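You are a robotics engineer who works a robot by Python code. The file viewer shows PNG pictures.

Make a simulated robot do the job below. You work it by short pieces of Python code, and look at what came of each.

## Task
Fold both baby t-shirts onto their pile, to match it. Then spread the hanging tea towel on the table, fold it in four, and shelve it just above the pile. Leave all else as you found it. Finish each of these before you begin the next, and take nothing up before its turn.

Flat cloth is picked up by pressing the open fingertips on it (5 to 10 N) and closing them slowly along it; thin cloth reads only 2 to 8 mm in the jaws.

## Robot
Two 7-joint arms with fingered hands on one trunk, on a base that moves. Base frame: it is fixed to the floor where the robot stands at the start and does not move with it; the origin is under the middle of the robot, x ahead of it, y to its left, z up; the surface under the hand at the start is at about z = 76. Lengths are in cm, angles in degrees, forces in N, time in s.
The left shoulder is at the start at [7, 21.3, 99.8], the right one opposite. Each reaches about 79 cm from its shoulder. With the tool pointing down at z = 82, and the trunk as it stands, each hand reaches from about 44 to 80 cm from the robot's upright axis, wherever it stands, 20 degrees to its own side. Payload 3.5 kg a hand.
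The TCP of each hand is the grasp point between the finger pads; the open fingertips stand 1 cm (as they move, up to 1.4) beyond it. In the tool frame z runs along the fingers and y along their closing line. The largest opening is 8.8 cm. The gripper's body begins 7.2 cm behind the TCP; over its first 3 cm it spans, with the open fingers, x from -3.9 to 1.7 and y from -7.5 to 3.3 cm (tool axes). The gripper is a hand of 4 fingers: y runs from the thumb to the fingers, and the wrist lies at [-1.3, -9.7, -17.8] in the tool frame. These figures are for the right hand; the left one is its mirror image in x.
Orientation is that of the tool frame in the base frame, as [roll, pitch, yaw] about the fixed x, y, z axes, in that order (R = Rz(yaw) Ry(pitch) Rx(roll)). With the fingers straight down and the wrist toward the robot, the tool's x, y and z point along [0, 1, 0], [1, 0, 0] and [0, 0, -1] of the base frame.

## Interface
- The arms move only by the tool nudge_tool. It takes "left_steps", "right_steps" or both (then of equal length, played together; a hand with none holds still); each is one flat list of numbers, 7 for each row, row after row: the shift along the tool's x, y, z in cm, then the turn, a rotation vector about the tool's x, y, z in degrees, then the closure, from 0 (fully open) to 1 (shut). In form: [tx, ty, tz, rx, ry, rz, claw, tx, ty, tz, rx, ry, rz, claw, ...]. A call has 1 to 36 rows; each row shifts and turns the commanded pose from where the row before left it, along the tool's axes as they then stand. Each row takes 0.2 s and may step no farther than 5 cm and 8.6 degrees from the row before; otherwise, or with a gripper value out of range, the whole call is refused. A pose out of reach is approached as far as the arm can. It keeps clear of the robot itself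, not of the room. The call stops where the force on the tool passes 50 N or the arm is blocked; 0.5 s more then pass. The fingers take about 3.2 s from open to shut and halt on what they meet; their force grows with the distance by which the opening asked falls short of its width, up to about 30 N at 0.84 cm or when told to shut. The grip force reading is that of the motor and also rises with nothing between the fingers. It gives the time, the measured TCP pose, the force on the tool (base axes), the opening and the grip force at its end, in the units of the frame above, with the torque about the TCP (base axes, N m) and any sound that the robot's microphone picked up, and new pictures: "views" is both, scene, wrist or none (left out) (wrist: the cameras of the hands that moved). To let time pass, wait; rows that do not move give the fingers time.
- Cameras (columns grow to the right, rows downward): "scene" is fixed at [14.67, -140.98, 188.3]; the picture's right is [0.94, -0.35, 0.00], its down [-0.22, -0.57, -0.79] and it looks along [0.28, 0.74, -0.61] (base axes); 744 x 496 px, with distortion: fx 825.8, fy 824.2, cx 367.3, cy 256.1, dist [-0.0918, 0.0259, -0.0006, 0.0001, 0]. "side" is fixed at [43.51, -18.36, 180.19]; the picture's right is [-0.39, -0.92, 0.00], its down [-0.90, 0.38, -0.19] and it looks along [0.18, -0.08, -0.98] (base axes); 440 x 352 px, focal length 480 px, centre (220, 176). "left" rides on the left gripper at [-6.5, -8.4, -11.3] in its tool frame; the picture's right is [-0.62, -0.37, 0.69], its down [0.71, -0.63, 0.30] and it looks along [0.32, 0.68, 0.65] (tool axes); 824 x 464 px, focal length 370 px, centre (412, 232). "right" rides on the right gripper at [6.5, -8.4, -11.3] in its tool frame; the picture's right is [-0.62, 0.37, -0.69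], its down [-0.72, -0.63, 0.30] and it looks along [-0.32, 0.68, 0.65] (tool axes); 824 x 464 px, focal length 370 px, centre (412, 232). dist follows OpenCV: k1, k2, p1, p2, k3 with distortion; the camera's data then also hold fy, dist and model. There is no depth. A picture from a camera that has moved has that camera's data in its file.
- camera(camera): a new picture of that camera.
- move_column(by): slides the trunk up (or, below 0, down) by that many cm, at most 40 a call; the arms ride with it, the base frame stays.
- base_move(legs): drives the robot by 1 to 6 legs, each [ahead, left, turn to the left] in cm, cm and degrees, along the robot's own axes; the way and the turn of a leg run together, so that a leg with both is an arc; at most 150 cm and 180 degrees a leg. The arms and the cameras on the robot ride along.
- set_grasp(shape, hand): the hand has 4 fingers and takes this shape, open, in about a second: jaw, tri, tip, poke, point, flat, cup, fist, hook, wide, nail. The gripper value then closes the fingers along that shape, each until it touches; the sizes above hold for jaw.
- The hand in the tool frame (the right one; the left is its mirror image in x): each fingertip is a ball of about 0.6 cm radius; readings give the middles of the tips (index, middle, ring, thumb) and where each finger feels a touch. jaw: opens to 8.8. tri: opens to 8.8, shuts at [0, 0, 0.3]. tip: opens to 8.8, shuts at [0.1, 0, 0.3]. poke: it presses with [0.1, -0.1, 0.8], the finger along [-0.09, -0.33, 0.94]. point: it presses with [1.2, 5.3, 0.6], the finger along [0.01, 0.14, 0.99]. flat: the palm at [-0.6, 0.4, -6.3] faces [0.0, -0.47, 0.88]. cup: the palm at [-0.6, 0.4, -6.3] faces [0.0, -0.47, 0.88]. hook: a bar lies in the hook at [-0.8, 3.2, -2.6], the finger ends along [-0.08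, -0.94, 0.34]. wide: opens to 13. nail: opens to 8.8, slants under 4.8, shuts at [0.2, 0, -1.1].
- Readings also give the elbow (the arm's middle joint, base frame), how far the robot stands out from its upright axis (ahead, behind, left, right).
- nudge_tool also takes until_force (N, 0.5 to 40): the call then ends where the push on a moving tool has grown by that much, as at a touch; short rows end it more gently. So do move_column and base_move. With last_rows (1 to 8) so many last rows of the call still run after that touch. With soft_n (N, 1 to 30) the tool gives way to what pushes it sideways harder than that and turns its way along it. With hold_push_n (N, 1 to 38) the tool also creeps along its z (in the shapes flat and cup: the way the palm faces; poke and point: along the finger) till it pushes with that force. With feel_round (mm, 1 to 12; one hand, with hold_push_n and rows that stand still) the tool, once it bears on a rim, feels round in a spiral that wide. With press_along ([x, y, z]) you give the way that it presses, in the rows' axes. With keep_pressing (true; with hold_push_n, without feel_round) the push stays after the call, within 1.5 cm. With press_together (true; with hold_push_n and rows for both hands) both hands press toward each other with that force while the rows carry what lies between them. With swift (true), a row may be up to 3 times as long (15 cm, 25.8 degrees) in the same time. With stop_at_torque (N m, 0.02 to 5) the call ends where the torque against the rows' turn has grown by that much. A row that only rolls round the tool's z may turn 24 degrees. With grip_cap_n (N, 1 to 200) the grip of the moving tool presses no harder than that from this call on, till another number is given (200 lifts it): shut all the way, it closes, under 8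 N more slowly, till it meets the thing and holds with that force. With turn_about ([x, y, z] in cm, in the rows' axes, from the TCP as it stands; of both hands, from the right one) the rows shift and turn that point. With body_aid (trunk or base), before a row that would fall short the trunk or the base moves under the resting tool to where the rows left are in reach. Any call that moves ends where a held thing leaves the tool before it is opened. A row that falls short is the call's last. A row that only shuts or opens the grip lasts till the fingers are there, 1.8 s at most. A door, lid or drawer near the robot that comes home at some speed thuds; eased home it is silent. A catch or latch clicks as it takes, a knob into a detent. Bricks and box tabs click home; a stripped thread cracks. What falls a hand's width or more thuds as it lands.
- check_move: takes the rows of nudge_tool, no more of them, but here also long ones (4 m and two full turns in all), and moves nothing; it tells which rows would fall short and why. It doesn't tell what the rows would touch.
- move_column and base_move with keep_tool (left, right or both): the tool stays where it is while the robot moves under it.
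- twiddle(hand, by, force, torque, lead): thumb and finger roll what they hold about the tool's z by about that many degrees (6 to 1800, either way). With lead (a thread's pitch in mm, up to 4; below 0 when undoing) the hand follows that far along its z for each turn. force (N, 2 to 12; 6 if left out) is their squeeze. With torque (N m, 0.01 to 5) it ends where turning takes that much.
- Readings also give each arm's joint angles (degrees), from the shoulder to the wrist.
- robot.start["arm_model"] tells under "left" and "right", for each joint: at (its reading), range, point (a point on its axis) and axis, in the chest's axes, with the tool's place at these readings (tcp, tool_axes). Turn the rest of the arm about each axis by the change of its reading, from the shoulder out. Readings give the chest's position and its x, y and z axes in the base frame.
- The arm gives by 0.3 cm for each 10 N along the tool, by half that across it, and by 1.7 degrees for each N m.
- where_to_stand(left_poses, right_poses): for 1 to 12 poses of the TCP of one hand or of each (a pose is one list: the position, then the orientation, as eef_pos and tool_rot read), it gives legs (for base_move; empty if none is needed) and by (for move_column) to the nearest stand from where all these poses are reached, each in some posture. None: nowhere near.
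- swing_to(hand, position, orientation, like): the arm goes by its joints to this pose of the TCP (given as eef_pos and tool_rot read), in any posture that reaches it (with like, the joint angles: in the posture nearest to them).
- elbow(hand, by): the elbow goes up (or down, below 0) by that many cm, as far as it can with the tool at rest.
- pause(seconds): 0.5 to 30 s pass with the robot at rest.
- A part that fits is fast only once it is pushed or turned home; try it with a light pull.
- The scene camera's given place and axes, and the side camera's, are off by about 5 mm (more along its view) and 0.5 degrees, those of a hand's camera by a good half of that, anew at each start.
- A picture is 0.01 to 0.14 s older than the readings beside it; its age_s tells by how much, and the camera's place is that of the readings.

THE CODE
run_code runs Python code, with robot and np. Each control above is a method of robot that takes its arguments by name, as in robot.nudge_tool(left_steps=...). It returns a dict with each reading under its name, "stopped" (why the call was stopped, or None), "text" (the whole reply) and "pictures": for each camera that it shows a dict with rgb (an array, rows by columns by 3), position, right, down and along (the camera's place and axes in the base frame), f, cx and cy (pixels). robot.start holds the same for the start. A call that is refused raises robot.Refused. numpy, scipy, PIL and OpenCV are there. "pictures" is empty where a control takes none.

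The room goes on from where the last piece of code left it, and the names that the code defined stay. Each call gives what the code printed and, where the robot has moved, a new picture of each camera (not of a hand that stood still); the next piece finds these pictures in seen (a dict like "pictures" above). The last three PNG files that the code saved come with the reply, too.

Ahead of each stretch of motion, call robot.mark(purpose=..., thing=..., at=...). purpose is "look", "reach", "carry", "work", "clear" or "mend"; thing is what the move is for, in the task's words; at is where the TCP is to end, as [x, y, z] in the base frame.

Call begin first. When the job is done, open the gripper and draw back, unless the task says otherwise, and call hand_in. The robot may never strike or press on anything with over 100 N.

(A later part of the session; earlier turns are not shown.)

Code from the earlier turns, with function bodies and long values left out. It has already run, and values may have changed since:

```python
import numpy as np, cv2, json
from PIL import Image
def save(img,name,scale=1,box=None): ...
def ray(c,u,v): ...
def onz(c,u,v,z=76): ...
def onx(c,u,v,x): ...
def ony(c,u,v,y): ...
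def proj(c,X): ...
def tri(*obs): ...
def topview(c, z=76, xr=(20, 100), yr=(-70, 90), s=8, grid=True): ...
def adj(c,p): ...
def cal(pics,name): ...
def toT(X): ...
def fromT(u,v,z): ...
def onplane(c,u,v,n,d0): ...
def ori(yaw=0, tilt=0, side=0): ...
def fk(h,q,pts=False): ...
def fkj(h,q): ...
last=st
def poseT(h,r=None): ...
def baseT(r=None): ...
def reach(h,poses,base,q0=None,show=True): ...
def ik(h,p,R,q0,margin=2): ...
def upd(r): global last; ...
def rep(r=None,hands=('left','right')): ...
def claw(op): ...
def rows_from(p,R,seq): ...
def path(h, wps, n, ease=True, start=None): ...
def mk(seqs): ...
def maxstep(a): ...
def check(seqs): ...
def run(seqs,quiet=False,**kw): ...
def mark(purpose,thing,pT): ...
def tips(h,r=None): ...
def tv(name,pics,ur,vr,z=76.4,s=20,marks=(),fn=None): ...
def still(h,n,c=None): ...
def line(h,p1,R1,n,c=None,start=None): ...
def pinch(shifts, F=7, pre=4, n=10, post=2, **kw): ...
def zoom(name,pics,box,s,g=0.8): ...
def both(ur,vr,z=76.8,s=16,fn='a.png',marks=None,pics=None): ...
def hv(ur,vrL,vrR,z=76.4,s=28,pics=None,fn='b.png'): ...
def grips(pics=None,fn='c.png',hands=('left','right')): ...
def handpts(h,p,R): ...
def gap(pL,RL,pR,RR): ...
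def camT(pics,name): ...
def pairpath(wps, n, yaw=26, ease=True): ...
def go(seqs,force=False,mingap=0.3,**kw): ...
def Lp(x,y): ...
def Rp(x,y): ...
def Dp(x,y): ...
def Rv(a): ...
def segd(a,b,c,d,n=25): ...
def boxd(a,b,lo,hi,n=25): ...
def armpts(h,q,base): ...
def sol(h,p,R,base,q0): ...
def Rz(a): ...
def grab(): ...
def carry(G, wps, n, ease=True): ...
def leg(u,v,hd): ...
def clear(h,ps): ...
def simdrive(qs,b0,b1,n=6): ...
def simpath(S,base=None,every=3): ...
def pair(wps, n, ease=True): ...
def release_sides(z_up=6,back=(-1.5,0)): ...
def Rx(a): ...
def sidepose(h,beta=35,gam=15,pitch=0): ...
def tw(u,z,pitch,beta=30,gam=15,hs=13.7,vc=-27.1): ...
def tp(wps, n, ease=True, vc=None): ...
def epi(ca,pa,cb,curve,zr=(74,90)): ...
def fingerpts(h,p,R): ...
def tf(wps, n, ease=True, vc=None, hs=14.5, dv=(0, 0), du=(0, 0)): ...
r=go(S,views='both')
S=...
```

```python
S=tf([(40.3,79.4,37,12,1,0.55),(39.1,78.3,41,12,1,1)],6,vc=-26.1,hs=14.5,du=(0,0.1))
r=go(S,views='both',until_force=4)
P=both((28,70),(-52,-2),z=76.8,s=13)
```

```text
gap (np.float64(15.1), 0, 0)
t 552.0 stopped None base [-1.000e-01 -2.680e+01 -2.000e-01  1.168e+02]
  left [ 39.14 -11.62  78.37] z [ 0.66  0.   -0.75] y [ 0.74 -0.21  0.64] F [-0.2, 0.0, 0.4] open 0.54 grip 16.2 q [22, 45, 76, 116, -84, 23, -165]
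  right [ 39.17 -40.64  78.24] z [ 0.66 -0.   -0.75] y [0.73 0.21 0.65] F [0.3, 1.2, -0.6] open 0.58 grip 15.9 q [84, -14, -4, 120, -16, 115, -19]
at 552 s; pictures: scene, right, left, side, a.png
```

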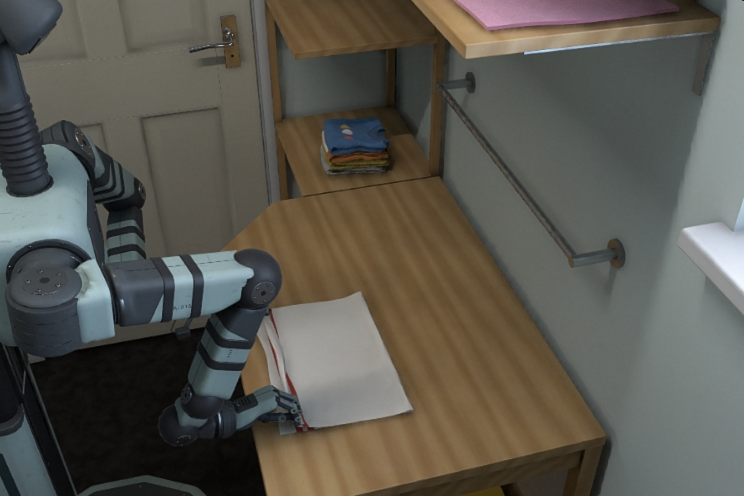

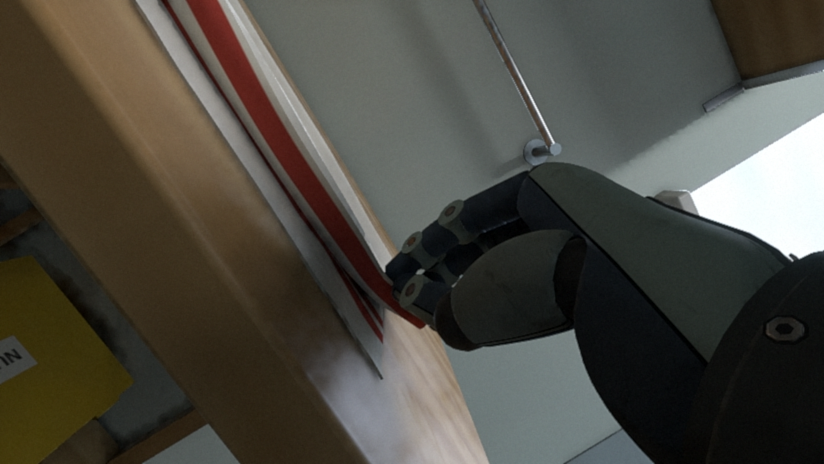

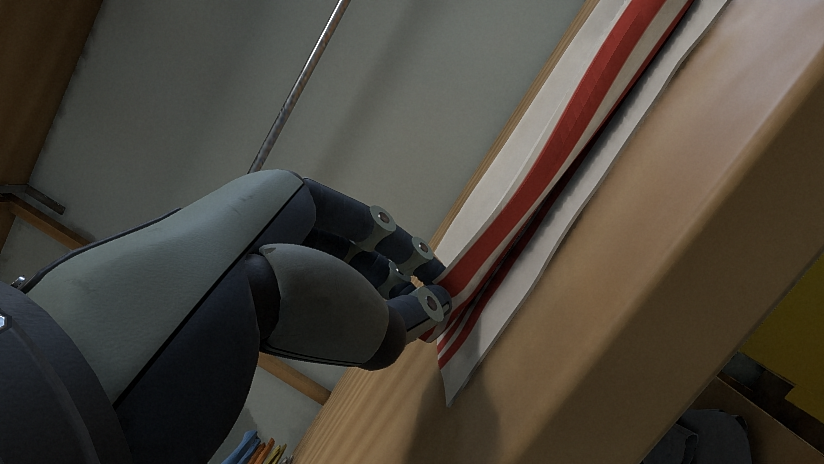

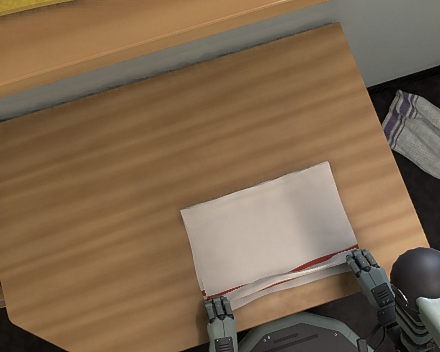

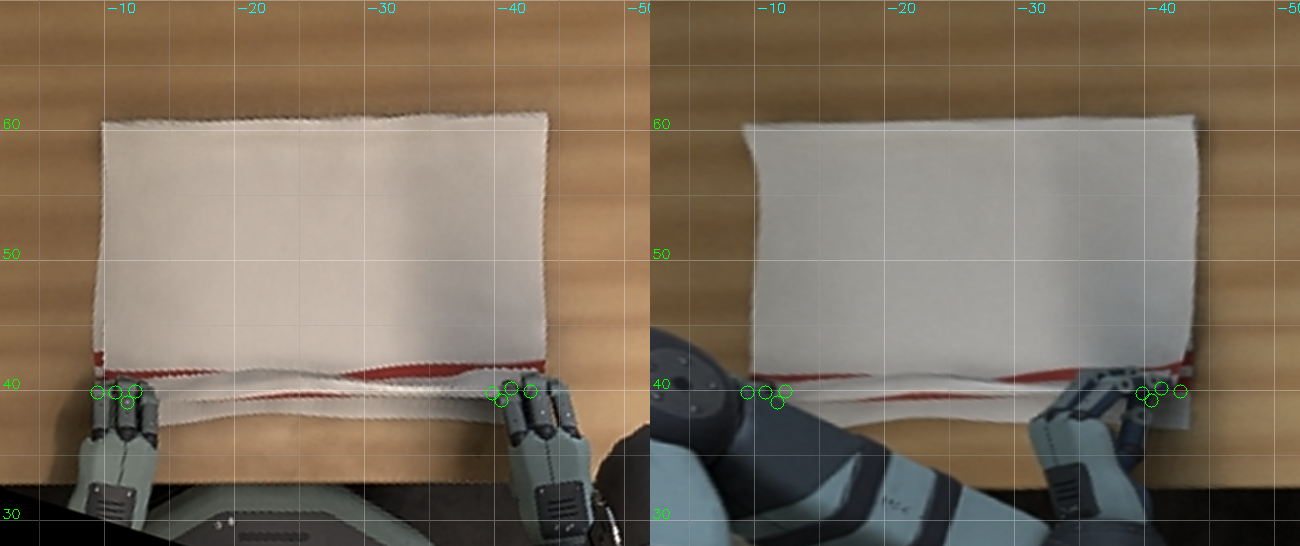

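```python
S=tf([(38.8,78.6,36,12,claw(1.6),3),(38.9,78.7,26,12,claw(3.2),6),(39.3,78.4,14,12,claw(4.0),9)],9,ease=False,vc=-26.1,hs=14.5,du=(0,0.1))
check(S)
mark('clear','tea towel',(34,-26.1,78.3))
r=go(S,views='both')
P=both((28,70),(-52,-2),z=76.8,s=13)
```

```text
{'left_steps': (np.float64(0.23), np.float64(4.0)), 'right_steps': (np.float64(0.23), np.float64(4.0))}
every row is in reach
left fingertips at the last pose, as now bent (base frame): [[38.8, -16.0, 78.3], [38.9, -14.5, 78.4], [39.1, -13.1, 78.6], [37.9, -15.3, 78.3]]
right fingertips at the last pose, as now bent (base frame): [[36.2, -43.4, 78.3], [36.5, -44.9, 78.4], [36.2, -46.3, 78.6], [35.7, -44.1, 78.6]]
gap (np.float64(15.4), 0, 0)
t 554.9 stopped None base [-1.000e-01 -2.680e+01 -2.000e-01  1.169e+02]
  left [ 39.28 -11.57  78.33] z [ 0.24  0.   -0.97] y [ 0.95 -0.2   0.23] F [-0.5, 0.0, 0.2] open 3.88 grip 0.1 q [31, 56, 88, 129, -44, 59, -141]
  right [ 39.44 -40.6   78.48] z [ 0.24  0.   -0.97] y [0.95 0.2  0.23] F [0.2, 0.3, -0.9] open 3.94 grip 0.0 q [102, 4, 8, 129, -13, 76, -30]
at 555 s; pictures: scene, right, left, side, a.png
```

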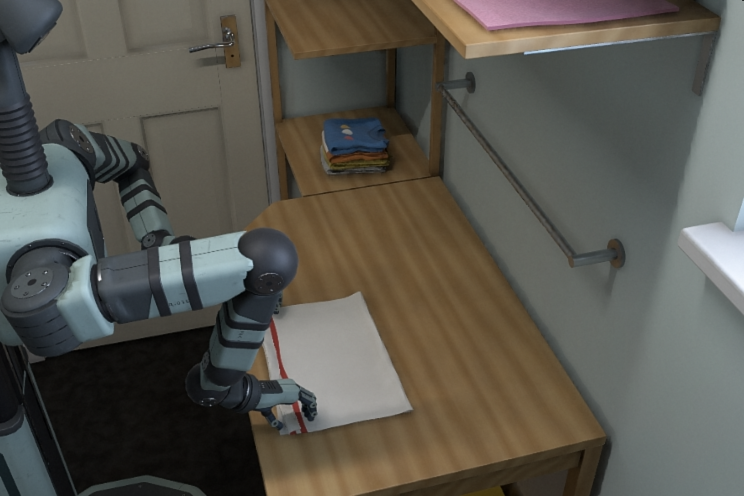

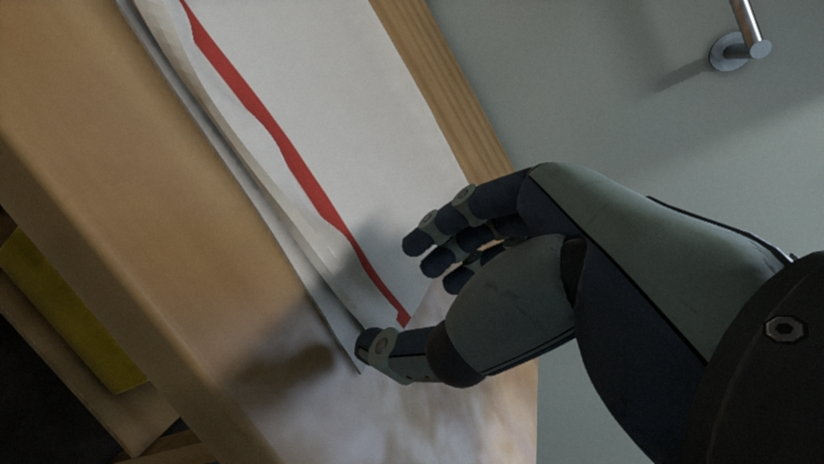

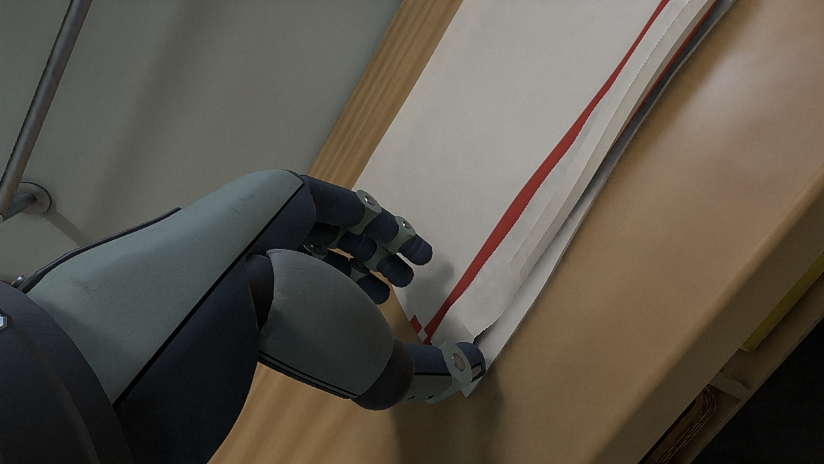

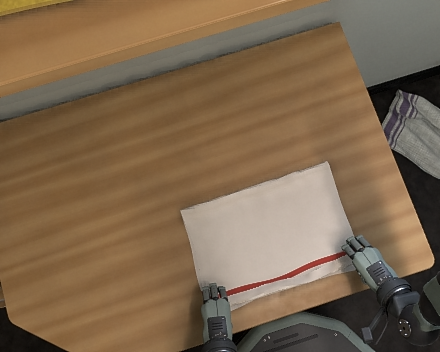

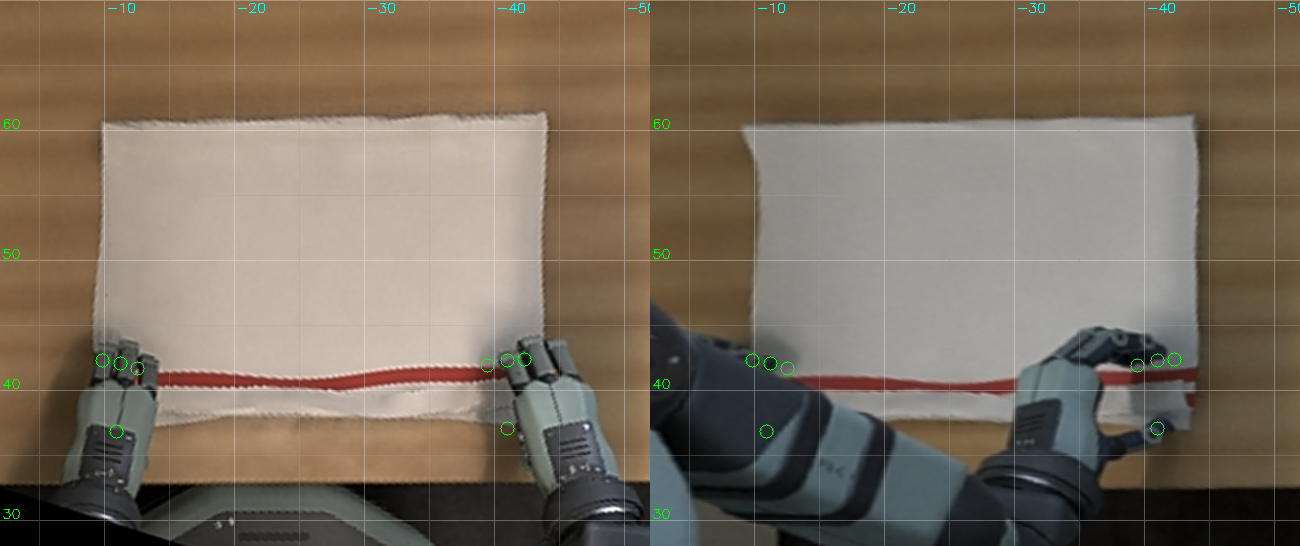

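```python
Ph=last['pictures']; cl=camT(Ph,'left'); cr=camT(Ph,'right'); cd=camT(P,'side')
ims=[robot.camera(camera='side')['pictures']['side']['rgb'].astype(float) for i in range(4)]
cd2=dict(cd); cd2['rgb']=np.mean(ims,0).astype(np.uint8)
Image.fromarray(topview(cd2,77.2,(33,47),(-47,-6),36)).save('a.png')
Image.fromarray(np.hstack([np.array(zoom('left',Ph,(390,0,760,400),2.2,0.7)),np.array(zoom('right',Ph,(100,0,470,400),2.2,0.9))])).save('b.png')
Image.fromarray(np.hstack([topview(cl,77.2,(33,47),(-27,-6),36),topview(cr,77.2,(33,47),(-47,-27),36)])).save('c.png')
print(cl['position'],cr['position'],cd['position'])
```

```text
[ 27.40470932 -16.32109343  87.191604  ] [ 27.172508   -35.94377846  86.64205   ] [ 45.22723872 -14.31688138 180.06645004]
at 555 s; pictures: a.png, b.png, c.png
```

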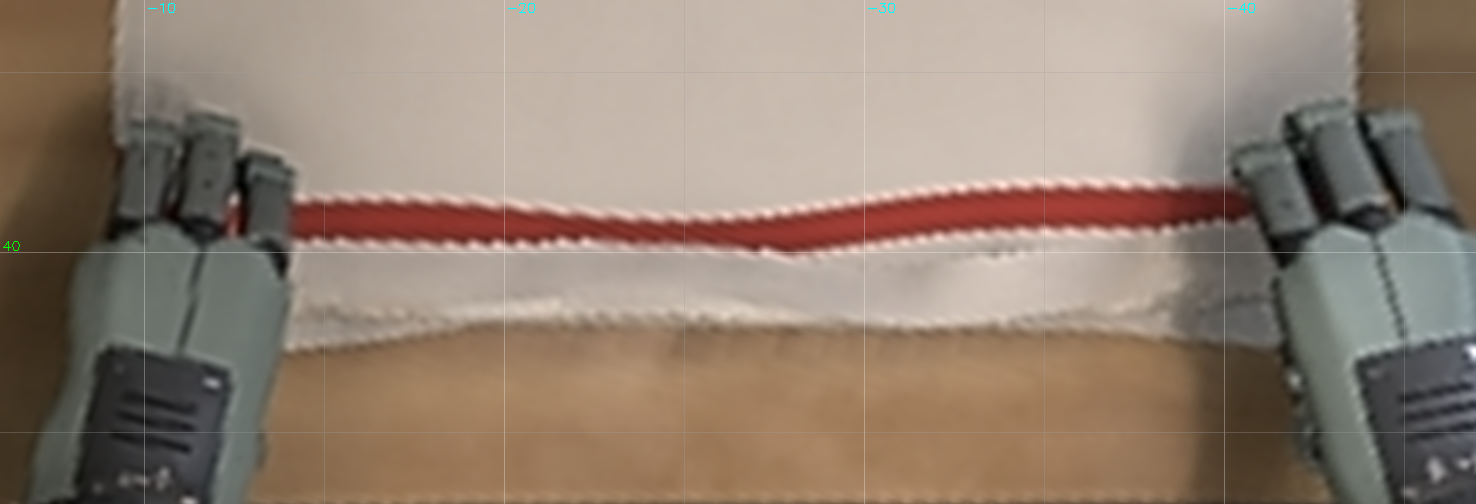

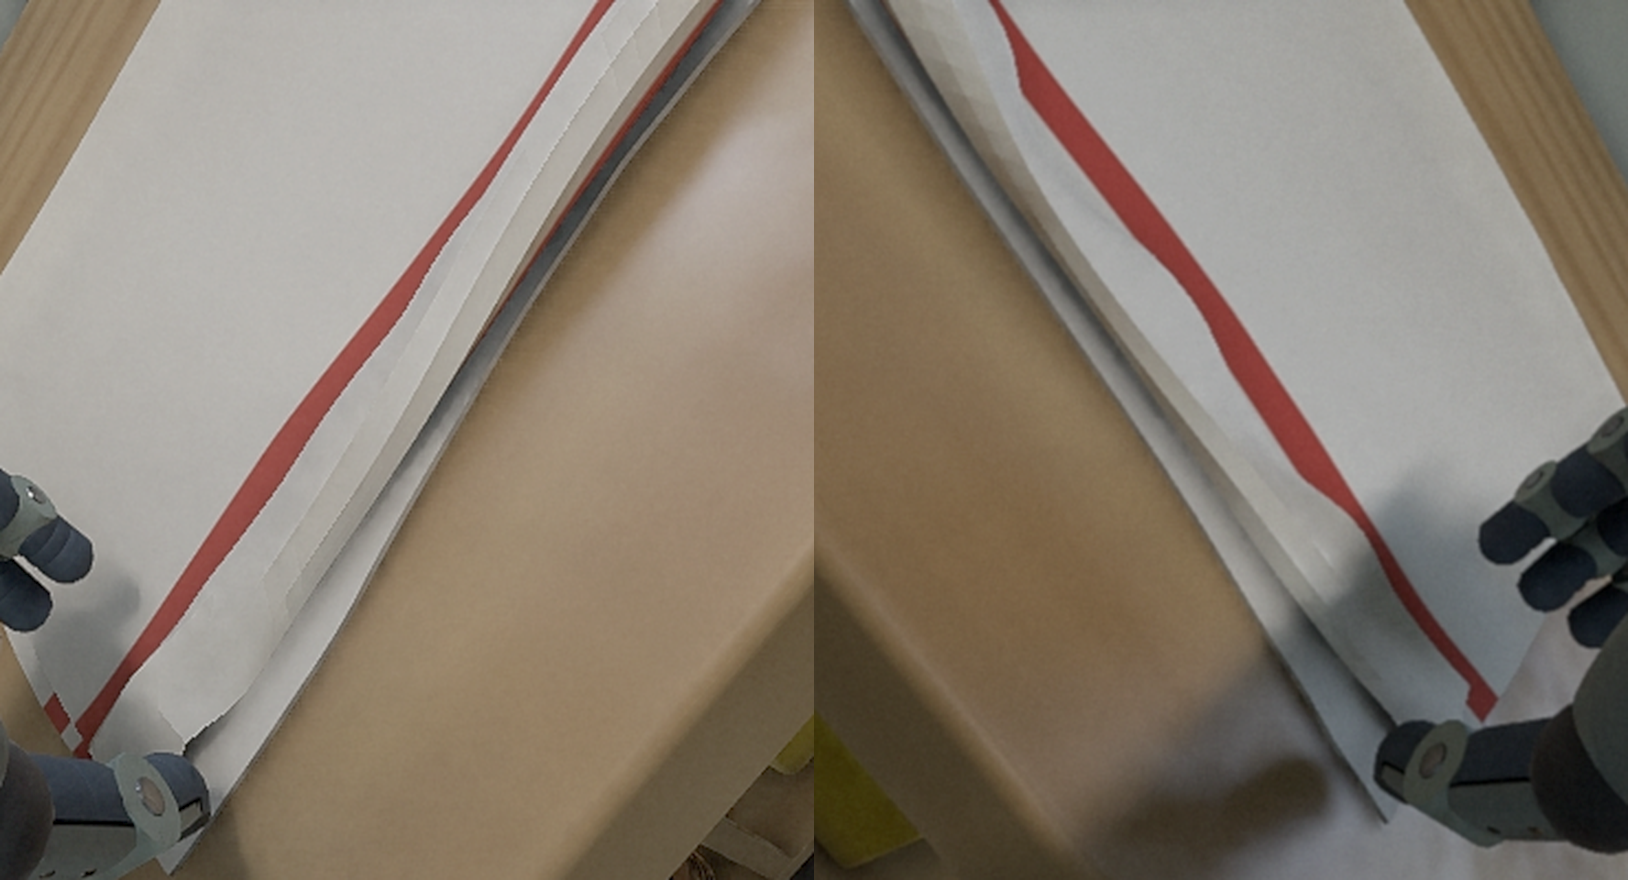

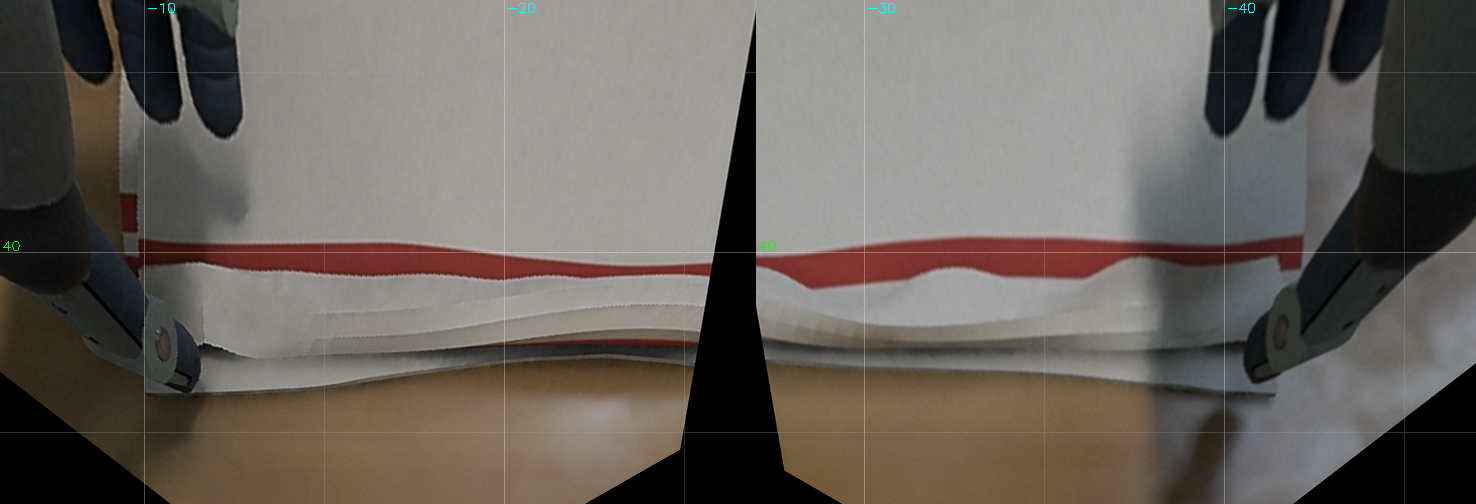

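```python
def sf(v,z,t,yl=-85,yr=80,uN=39.8,uF=58.4):
    # t>0: fingers point toward -v
    return dict(left=(np.array((uN,v,z)),Rx(-t)@ori(yl)),right=(np.array((uF,v,z)),Rx(-t)@ori(yr)))
print((Rx(-30)@ori(0))[:,2])
q0={'left':[100,40,45,120,20,20,-80],'right':[100,30,45,100,20,0,-80]}
for base in [(0,-26.8,0,116.8),(0,-26.8,0,108),(3,-26.8,0,108),(4,-22,0,108),(4,-22,0,116.8)]:
    print(base)
    for h in ('left','right'):
        q=np.array(q0[h],float)
        for v,z,t in [(-42,82,0),(-42,77,0),(-34,88,8),(-25,90,15),(-16,85,25),(-11.5,78.5,36),(-8,79,20)]:
            p,R=sf(v,z,t)[h]; q,e,ps=sol(h,p,R,base,q)
            if (v,z) in [(-42,77),(-25,90),(-11.5,78.5)]: print(' ',h[0],(v,z,t),'e %.1f'%e,q.round(0).astype(int).tolist(),ps[3].round(0),ps[5].round(0))
for v,z,t in [(-42,77,0),(-25,90,15),(-11.5,78.5,36)]:
    a=sf(v,z,t); print(gap(*a['left'],*a['right']))
```

```text
[ 0.        -0.5       -0.8660254]
(0, -26.8, 0, 116.8)
  l (-42, 77, 0) e 0.0 [83, -2, 60, 81, 23, 2, -92] [ 36.  -9. 112.] [ 40. -32.  95.]
  l (-25, 90, 15) e 0.0 [97, 43, 61, 116, 16, -9, -102] [ 30.  13. 118.] [ 40. -11. 105.]
  l (-11.5, 78.5, 36) e 0.0 [71, 55, 55, 88, -14, -47, -121] [ 24.  18. 109.] [40.  7. 87.]
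  r (-42, 77, 0) e 0.0 [86, 20, 39, 50, 2, -43, -102] [ 35. -56. 113.] [ 58. -52.  95.]
  r (-25, 90, 15) e 0.0 [105, -5, 41, 53, 25, -41, -86] [ 36. -43. 122.] [ 58. -30. 110.]
  r (-11.5, 78.5, 36) e 7.6 [61, -21, 130, 27, 42, 49, -170] [ 31. -35. 106.] [ 50. -16.  99.]
(0, -26.8, 0, 108)
  l (-42, 77, 0) e 0.0 [96, 0, 64, 91, 27, -1, -82] [ 36.  -8. 110.] [ 40. -32.  95.]
  l (-25, 90, 15) e 0.0 [108, 46, 67, 120, 23, -14, -91] [ 28.  14. 114.] [ 40. -11. 105.]
  l (-11.5, 78.5, 36) e 0.0 [85, 65, 55, 103, -2, -44, -120] [ 21.  20. 105.] [40.  7. 87.]
  r (-42, 77, 0) e 0.0 [100, 25, 39, 64, 8, -43, -100] [ 34. -59. 111.] [ 58. -52.  95.]
  r (-25, 90, 15) e 0.0 [115, -5, 42, 55, 27, -48, -84] [ 34. -44. 119.] [ 58. -30. 110.]
  r (-11.5, 78.5, 36) e 7.3 [94, -21, 62, 38, 49, -16, -102] [ 33. -35. 109.] [ 52. -17.  98.]
(3, -26.8, 0, 108)
  l (-42, 77, 0) e 0.0 [96, 1, 65, 98, 28, 4, -79] [ 39.  -8. 110.] [ 40. -32.  95.]
  l (-25, 90, 15) e 0.0 [108, 48, 69, 127, 25, -10, -90] [ 31.  15. 114.] [ 40. -11. 105.]
  l (-11.5, 78.5, 36) e 0.0 [86, 70, 54, 109, 0, -41, -123] [ 22.  21. 105.] [40.  7. 87.]
  r (-42, 77, 0) e 0.0 [104, 30, 39, 75, 10, -36, -102] [ 36. -61. 112.] [ 58. -52.  95.]
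  r (-25, 90, 15) e 0.0 [118, 0, 48, 67, 31, -41, -83] [ 37. -46. 120.] [ 58. -30. 110.]
  r (-11.5, 78.5, 36) e 6.1 [92, -21, 71, 40, 58, -9, -106] [ 36. -35. 108.] [ 53. -16.  98.]
(4, -22, 0, 108)
  l (-42, 77, 0) e 0.0 [92, -7, 70, 90, 34, 5, -79] [ 40.  -7. 108.] [ 40. -32.  95.]
  l (-25, 90, 15) e 0.0 [102, 40, 77, 127, 28, -3, -85] [ 35.  16. 113.] [ 40. -11. 105.]
  l (-11.5, 78.5, 36) e 0.0 [79, 66, 62, 114, 1, -32, -123] [ 24.  25. 104.] [40.  7. 87.]
  r (-42, 77, 0) e 0.0 [106, 35, 36, 76, 9, -39, -106] [ 36. -59. 113.] [ 58. -52.  95.]
  r (-25, 90, 15) e 0.0 [122, 8, 46, 77, 29, -38, -85] [ 37. -45. 122.] [ 58. -30. 110.]
  r (-11.5, 78.5, 36) e 3.6 [96, -21, 61, 42, 58, -20, -101] [ 37. -30. 110.] [ 55. -13.  99.]
(4, -22, 0, 116.8)
  l (-42, 77, 0) e 0.0 [77, -8, 67, 79, 29, 8, -92] [ 39.  -8. 110.] [ 40. -32.  95.]
  l (-25, 90, 15) e 0.0 [89, 38, 71, 122, 22, 3, -99] [ 36.  16. 116.] [ 40. -11. 105.]
  l (-11.5, 78.5, 36) e 0.0 [67, 57, 59, 99, -9, -36, -128] [ 27.  23. 108.] [40.  7. 87.]
  r (-42, 77, 0) e 0.0 [91, 31, 36, 65, 1, -38, -107] [ 37. -57. 115.] [ 58. -52.  95.]
  r (-25, 90, 15) e 0.0 [112, 7, 43, 76, 25, -30, -87] [ 39. -45. 126.] [ 58. -30. 110.]
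  r (-11.5, 78.5, 36) e 4.3 [81, -21, 67, 33, 56, -6, -112] [ 37. -30. 112.] [ 54. -14.  99.]
(np.float64(7.7), 5, 0)
(np.float64(7.7), 5, 0)
(np.float64(7.7), 5, 0)
at 555 s; pictures: none, as the robot has not moved
```

```python
c=claw(2.6)
S=dict(left=path('left',[((39.6,-12.3,82),Rv(8)@ori(-14),claw(3.6),0.14),((41,-25,84.5),ori(-50),claw(3),0.55),((40,-41.9,80.8),ori(-85),c,1)],22),
       right=path('right',[((40.5,-40.8,82.5),Rv(10)@ori(16),claw(3.6),0.14),((53,-42,84),ori(52),claw(3),0.5),((58.2,-42.2,80.8),ori(80),c,1)],22))
check(S); simpath(S)
print(min(gap(p[0],p[1],q[0],q[1]) for p,q in zip(S['left'],S['right'])))
for base in [(1,-13,0,116.8),(3,-12,0,116.8),(3,-10,0,116.8)]:
    print(base)
    for h in ('left','right'):
        q=np.array({'left':[83,-2,60,81,23,2,-92],'right':[86,20,39,50,2,-43,-102]}[h],float)
        for v,z,t in [(-20,89,15),(-15,84,28),(-11.5,78.5,40),(-8,79,20)]:
            p,R=sf(v,z,t)[h]; q,e,ps=sol(h,p,R,base,q)
            print(' ',h[0],(v,z,t),'e %.1f'%e,q.round(0).astype(int).tolist(),ps[3].round(0),ps[5].round(0))
```

```text
{'left_steps': (np.float64(2.19), np.float64(5.1)), 'right_steps': (np.float64(2.43), np.float64(5.88))}
every row is in reach
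left fingertips at the last pose, as now bent (base frame): [[35.4, -48.0, 80.6], [36.8, -48.0, 80.6], [38.2, -48.0, 80.9], [36.0, -42.7, 80.6]]
right fingertips at the last pose, as now bent (base frame): [[54.3, -44.8, 80.5], [55.6, -45.1, 80.5], [57.0, -45.5, 80.8], [53.4, -49.9, 80.6]]
left min clear [55.8 28.3 47.  40. ] err 0.0 [77, 3, 78, 84, 39, 6, -100]
right min clear [ 80.7  76.7 108.5  25. ] err 0.0 [94, 14, 12, 53, -32, -40, -72]
(np.float64(7.5), 5, 0)
(1, -13, 0, 116.8)
  l (-20, 89, 15) e 0.0 [93, 27, 64, 111, 15, 1, -95] [ 35.  20. 117.] [ 40.  -6. 104.]
  l (-15, 84, 28) e 0.0 [81, 39, 59, 107, -3, -11, -113] [ 32.  25. 111.] [40.  2. 95.]
  l (-11.5, 78.5, 40) e 0.0 [66, 41, 57, 92, -20, -30, -118] [ 29.  26. 106.] [40.  7. 86.]
  l (-8, 79, 20) e 0.0 [83, 43, 49, 104, -3, -14, -117] [ 31.  27. 112.] [40.  7. 92.]
  r (-20, 89, 15) e 0.0 [109, 8, 39, 68, 22, -35, -91] [ 36. -37. 124.] [ 58. -25. 109.]
  r (-15, 84, 28) e 0.0 [99, -11, 34, 49, 32, -38, -90] [ 36. -27. 119.] [ 58. -15. 104.]
  r (-11.5, 78.5, 40) e 2.6 [88, -21, 33, 35, 41, -33, -95] [ 35. -22. 113.] [ 56. -10.  99.]
  r (-8, 79, 20) e 0.0 [85, -20, 30, 28, 24, -43, -85] [ 35. -23. 112.] [ 58. -11.  99.]
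(3, -12, 0, 116.8)
  l (-20, 89, 15) e 0.0 [93, 26, 65, 115, 15, 5, -94] [ 37.  20. 117.] [ 40.  -6. 104.]
  l (-15, 84, 28) e 0.0 [80, 39, 58, 111, -4, -7, -114] [ 34.  26. 111.] [40.  2. 95.]
  l (-11.5, 78.5, 40) e 0.0 [66, 41, 56, 96, -20, -26, -120] [ 31.  27. 106.] [40.  7. 86.]
  l (-8, 79, 20) e 0.0 [83, 43, 49, 108, -3, -10, -118] [ 33.  28. 112.] [40.  7. 92.]
  r (-20, 89, 15) e 0.0 [111, 12, 39, 76, 22, -31, -91] [ 38. -37. 125.] [ 58. -25. 109.]
  r (-15, 84, 28) e 0.0 [103, -7, 38, 60, 34, -31, -90] [ 39. -28. 121.] [ 58. -15. 104.]
  r (-11.5, 78.5, 40) e 1.4 [88, -21, 36, 36, 48, -31, -98] [ 37. -21. 114.] [57. -9. 99.]
  r (-8, 79, 20) e 0.0 [88, -12, 48, 41, 38, -29, -99] [ 38. -25. 114.] [ 58. -11.  99.]
(3, -10, 0, 116.8)
  l (-20, 89, 15) e 0.0 [92, 22, 66, 112, 15, 6, -92] [ 38.  20. 117.] [ 40.  -6. 104.]
  l (-15, 84, 28) e 0.0 [79, 35, 59, 110, -4, -5, -112] [ 35.  26. 111.] [40.  2. 95.]
  l (-11.5, 78.5, 40) e 0.0 [66, 38, 56, 96, -20, -24, -120] [ 32.  28. 105.] [40.  7. 86.]
  l (-8, 79, 20) e 0.0 [82, 40, 50, 108, -3, -8, -116] [ 33.  29. 112.] [40.  7. 92.]
  r (-20, 89, 15) e 0.0 [112, 14, 37, 77, 21, -32, -93] [ 37. -37. 126.] [ 58. -25. 109.]
  r (-15, 84, 28) e 0.0 [104, -4, 37, 64, 32, -30, -90] [ 39. -28. 122.] [ 58. -15. 104.]
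  r (-11.5, 78.5, 40) e 0.6 [88, -21, 31, 36, 45, -35, -96] [ 37. -19. 114.] [57. -8. 99.]
  r (-8, 79, 20) e 0.0 [90, -8, 47, 48, 35, -28, -97] [ 39. -25. 115.] [ 58. -11.  99.]
at 555 s; pictures: scene, side
```

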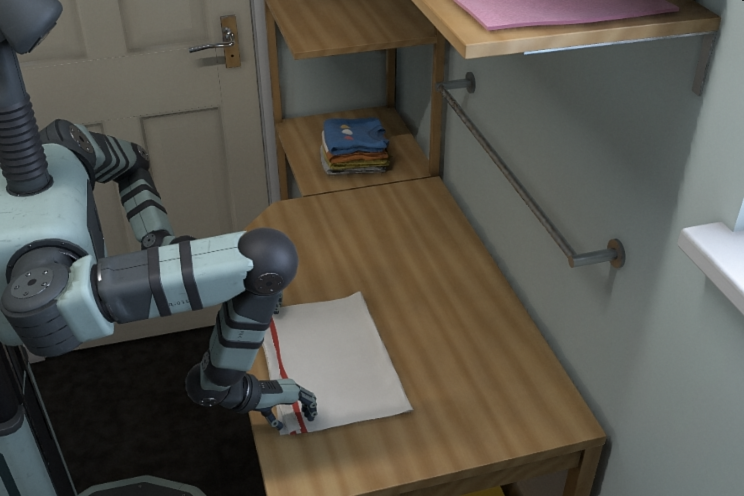

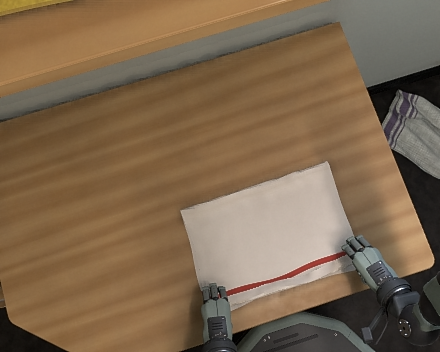

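```python
mark('reach','tea towel',(49,-42,77))
r=go(S,views='both')
Ph=r['pictures']
Image.fromarray(np.hstack([tv('left',Ph,(33,49),(-50,-34),76.6,34,list(tips('left'))),tv('right',Ph,(50,66),(-50,-34),76.6,34,list(tips('right')))])).save('b.png')
P=both((28,70),(-52,-2),z=76.7,s=13)
```

```text
gap (np.float64(7.5), 5, 0)
t 560.5 stopped None base [-1.000e-01 -2.680e+01 -2.000e-01  1.168e+02]
  left [ 39.86 -41.92  80.83] z [ 0.  0. -1.] y [ 0.08 -1.   -0.  ] F [-0.6, -0.1, 0.4] open 2.65 grip 0.2 q [63, 5, 99, 84, 55, 18, -113]
  right [ 58.27 -42.28  80.79] z [-0. -0. -1.] y [ 0.17  0.99 -0.  ] F [0.5, 0.0, -0.7] open 2.68 grip 0.0 q [96, 10, 1, 53, -44, -34, -63]
at 561 s; pictures: scene, right, left, side, b.png, a.png
```

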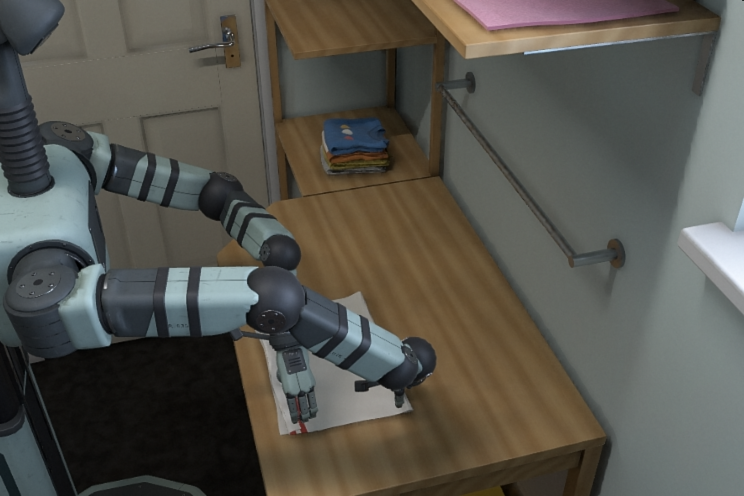

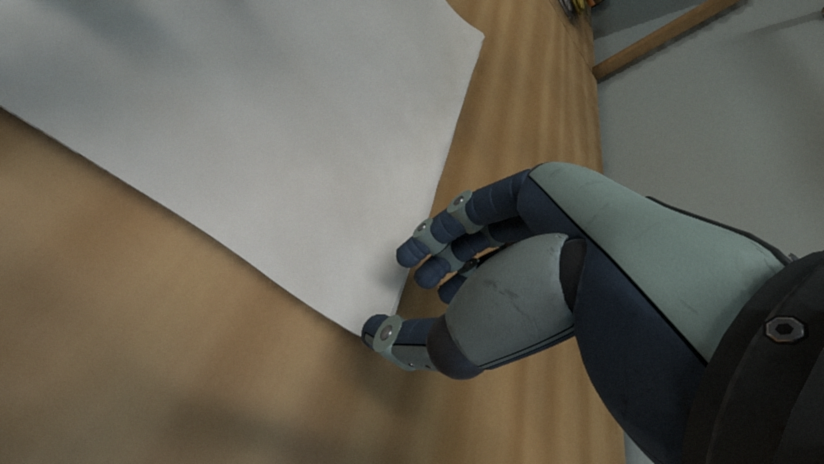

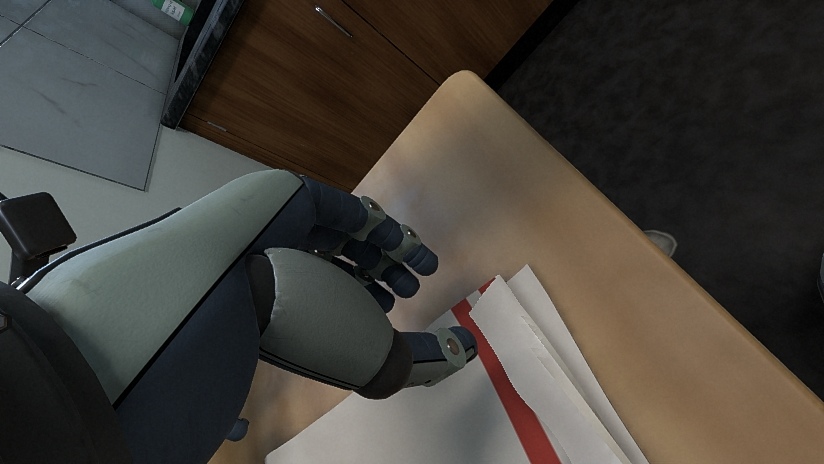

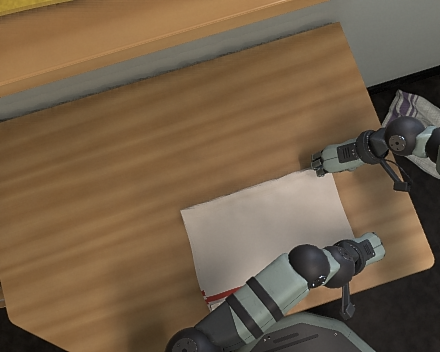

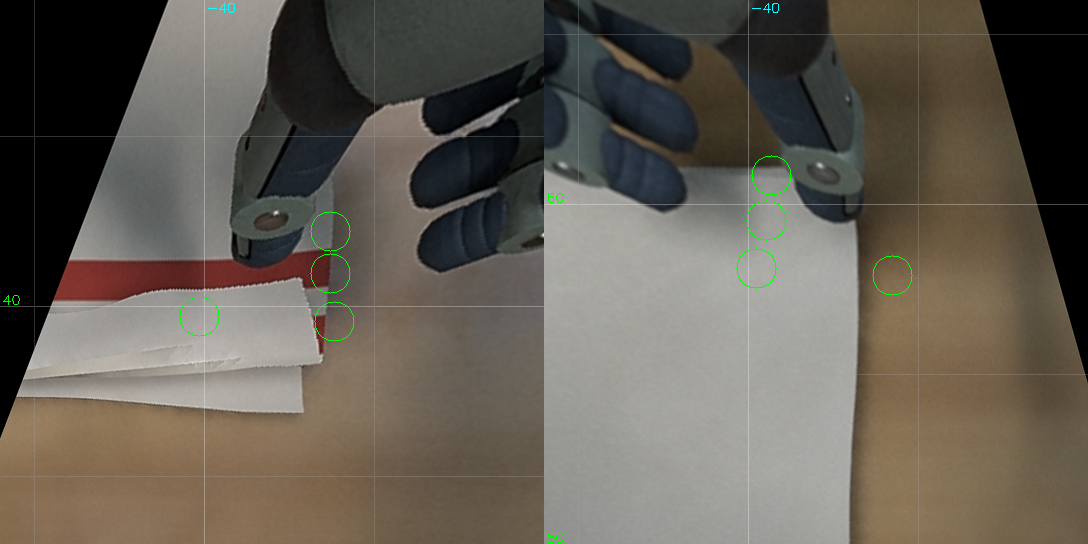

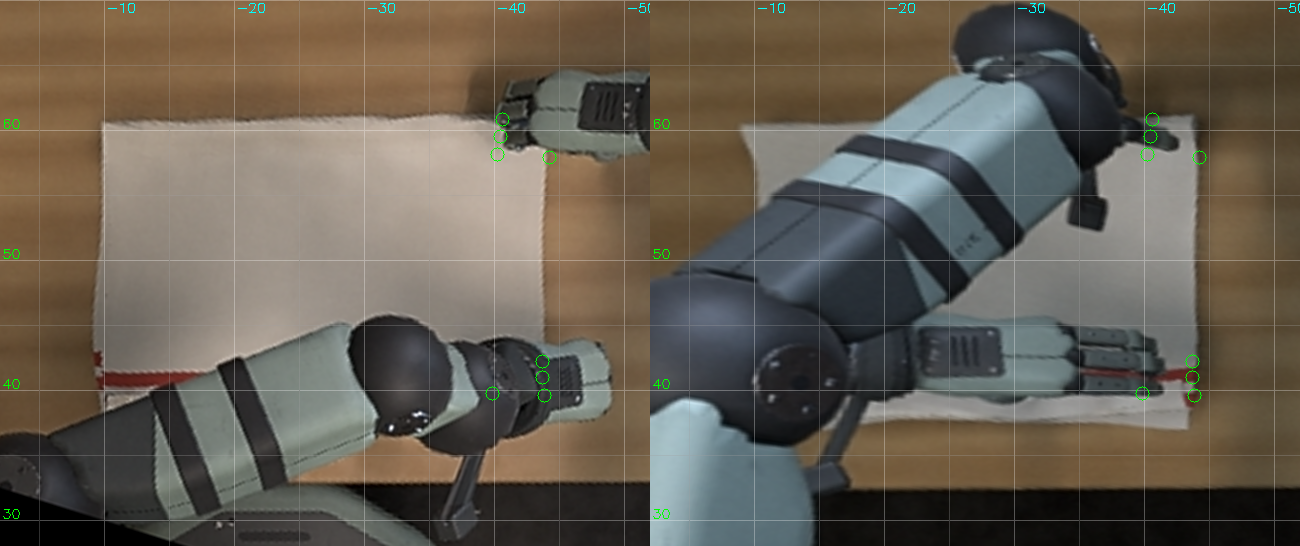

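```python
c=claw(3.0); tl=np.array([39.9,-42.25,76.9]); tr=np.array([58.7,-41.85,76.9])
S=dict(left=path('left',[(tl+[0,0,1.6],ori(-86),c,2),(tl,ori(-86),c,5)],5,ease=False),right=path('right',[(tr+[0,0,1.6],ori(82),c,2),(tr,ori(82),c,5)],5,ease=False))
r=go(S,until_force=3)
r=pinch({'left':-1.3,'right':0.9},F=6,pre=4,n=8,post=2,grip_cap_n=16,views='both')
```

```text
gap (np.float64(7.8), 5, 0)
t 562.7 stopped stopped in row 5 (right hand): the force on the tool changed by as much as was asked; the commanded pose now lies on the row's line, as far along as the tool got base [-1.000e-01 -2.680e+01 -2.000e-01  1.168e+02]
  left [ 39.99 -42.28  77.61] z [-0. -0. -1.] y [ 0.07 -1.    0.  ] F [-0.6, 0.3, 0.4] open 2.94 grip 0.0 q [60, 4, 97, 78, 51, 16, -119]
  right [ 58.73 -41.81  77.65] z [-0.  0. -1.] y [0.14 0.99 0.  ] F [0.2, 0.0, 0.5] open 3.01 grip 0.1 q [86, 11, 6, 40, -43, -39, -63]
t 566.0 stopped None base [-1.000e-01 -2.680e+01 -2.000e-01  1.169e+02]
  left [ 39.89 -41.13  77.1 ] z [ 0.   -0.01 -1.  ] y [ 0.07 -1.    0.01] F [0.8, -1.5, 6.9] open 0.94 grip 16.2 q [60, 6, 96, 80, 49, 15, -119]
  right [ 58.83 -40.98  77.53] z [ 0.  0. -1.] y [0.14 0.99 0.  ] F [-0.5, -1.5, 7.3] open 0.66 grip 16.0 q [85, 10, 7, 39, -42, -40, -63]
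at 566 s; pictures: scene, right, left, side
```

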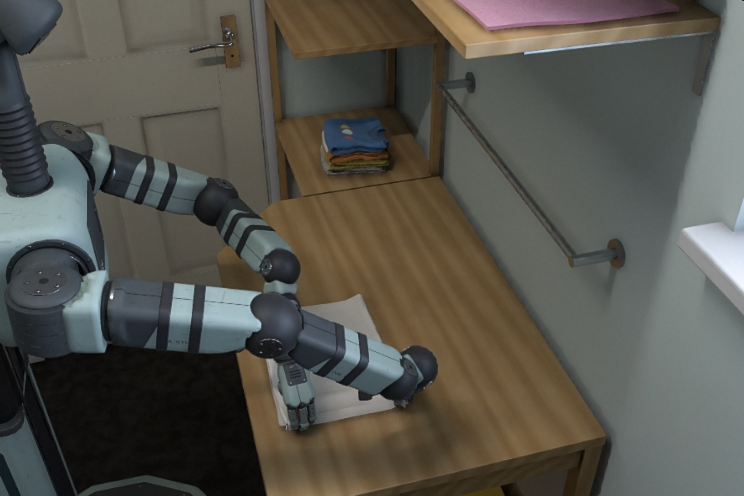

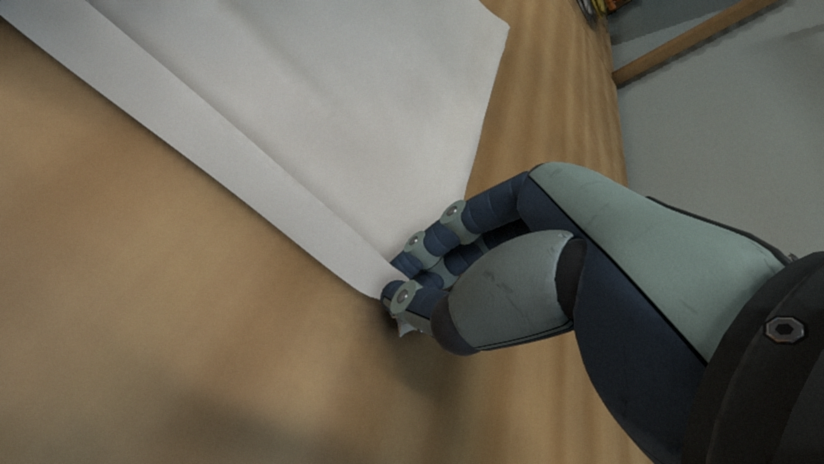

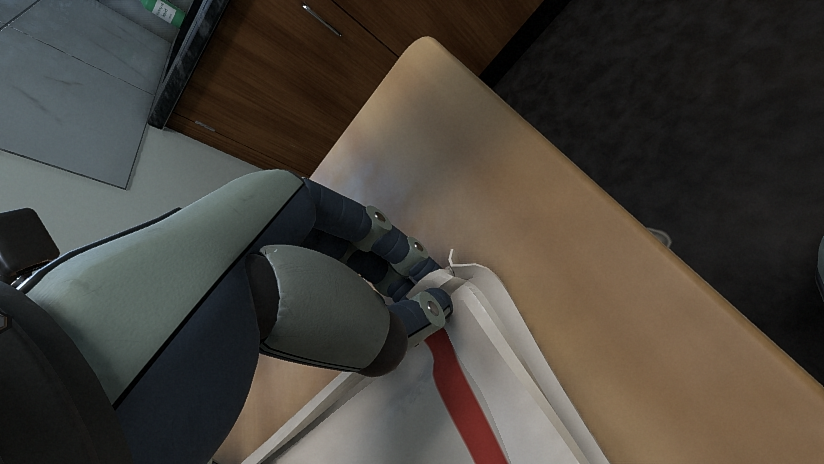

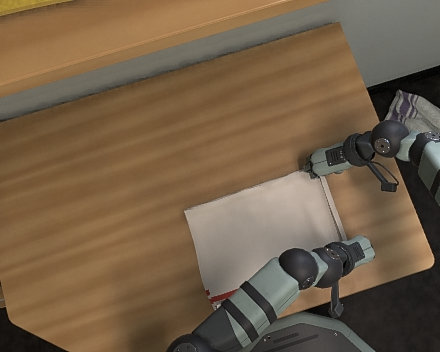

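```python
UN,UF=39.85,58.85
def sp(wps,n,ease=True,dv=(0,0),du=(0,0)):
    # (v,z,tilt,claw,t)
    L=[((UN+du[0],v+dv[0],z),Rx(-a)@ori(-86),c,t) for v,z,a,c,t in wps]
    R=[((UF+du[1],v+dv[1],z),Rx(-a)@ori(82),c,t) for v,z,a,c,t in wps]
    return dict(left=path('left',L,n,ease),right=path('right',R,n,ease))
mark('work','tea towel',(49,-12,78.5))
S=sp([(-39,82,2,1,0.33),(-34,87,7,1,0.7),(-28.5,89,12,1,1)],12)
simpath(S)
r=go(S,views='both')
P=both((28,70),(-52,-2),z=76.7,s=13,marks=[])
a={h:poseT(h) for h in ('left','right')}
for base in [(5,-9,0,116.8),(6,-8,0,116.8),(7,-8,0,116.8)]:
    print(base)
    for h in a:
        q=np.array(last[h+'_joint angles'])
        for k in np.linspace(0,1,5): q,e,ps=sol(h,*a[h],baseT()*(1-k)+np.array(base)*k,q)
        print(' ',h,'e %.1f'%e,q.round(0).astype(int).tolist())
        for v,z,t in [(-20,87,22),(-15,83,32),(-12,78.5,42),(-8,79,20)]:
            q,e,ps=sol(h,(UN if h=='left' else UF,v,z),Rx(-t)@ori(-86 if h=='left' else 82),base,q)
            if t>30: print('    ',(v,z,t),'e %.1f'%e,q.round(0).astype(int).tolist())
```

```text
left min clear [55.7 27.5 53.4 39.4] err 0.0 [79, 38, 87, 112, 37, -2, -106]
right min clear [65.  60.1 97.9 22.2] err 0.0 [107, -5, 18, 56, -11, -42, -65]
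gap (np.float64(8.3), 5, 0)
t 568.9 stopped None base [-1.000e-01 -2.680e+01 -2.000e-01  1.168e+02]
  left [ 39.88 -28.26  88.71] z [-0.   -0.2  -0.98] y [ 0.07 -0.98  0.2 ] F [1.5, -0.6, 0.2] open 0.89 grip 15.7 q [62, 37, 110, 112, 54, 3, -112]
  right [ 58.71 -28.16  88.7 ] z [ 0.   -0.21 -0.98] y [ 0.14  0.97 -0.21] F [-1.9, 0.5, -0.9] open 0.34 grip 15.9 q [109, -12, 2, 56, -31, -37, -48]
(5, -9, 0, 116.8)
  left e 0.0 [77, 6, 87, 99, 38, 14, -95]
     (-15, 83, 32) e 0.0 [61, 39, 78, 110, 6, -6, -124]
     (-12, 78.5, 42) e 0.0 [54, 41, 73, 98, -8, -24, -130]
  right e 0.0 [120, 13, 3, 83, -19, -35, -81]
     (-15, 83, 32) e 0.0 [108, -10, 22, 69, 17, -33, -77]
     (-12, 78.5, 42) e 0.0 [90, -21, 29, 41, 45, -36, -95]
(6, -8, 0, 116.8)
  left e 0.0 [76, 4, 87, 99, 38, 15, -94]
     (-15, 83, 32) e 0.0 [61, 38, 78, 111, 6, -3, -124]
     (-12, 78.5, 42) e 0.0 [53, 40, 72, 99, -8, -22, -130]
  right e 0.0 [121, 13, 2, 86, -20, -33, -82]
     (-15, 83, 32) e 0.0 [110, -9, 21, 74, 16, -30, -77]
     (-12, 78.5, 42) e 0.0 [96, -19, 25, 53, 37, -34, -86]
(7, -8, 0, 116.8)
  left e 0.0 [76, 4, 87, 101, 39, 17, -93]
     (-15, 83, 32) e 0.0 [60, 38, 77, 113, 6, -2, -125]
     (-12, 78.5, 42) e 0.0 [53, 40, 72, 101, -9, -20, -131]
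  right e 0.0 [123, 14, 1, 89, -20, -32, -83]
     (-15, 83, 32) e 0.0 [111, -8, 23, 77, 17, -28, -77]
     (-12, 78.5, 42) e 0.0 [97, -18, 28, 57, 39, -31, -86]
at 569 s; pictures: scene, right, left, side, a.png
```

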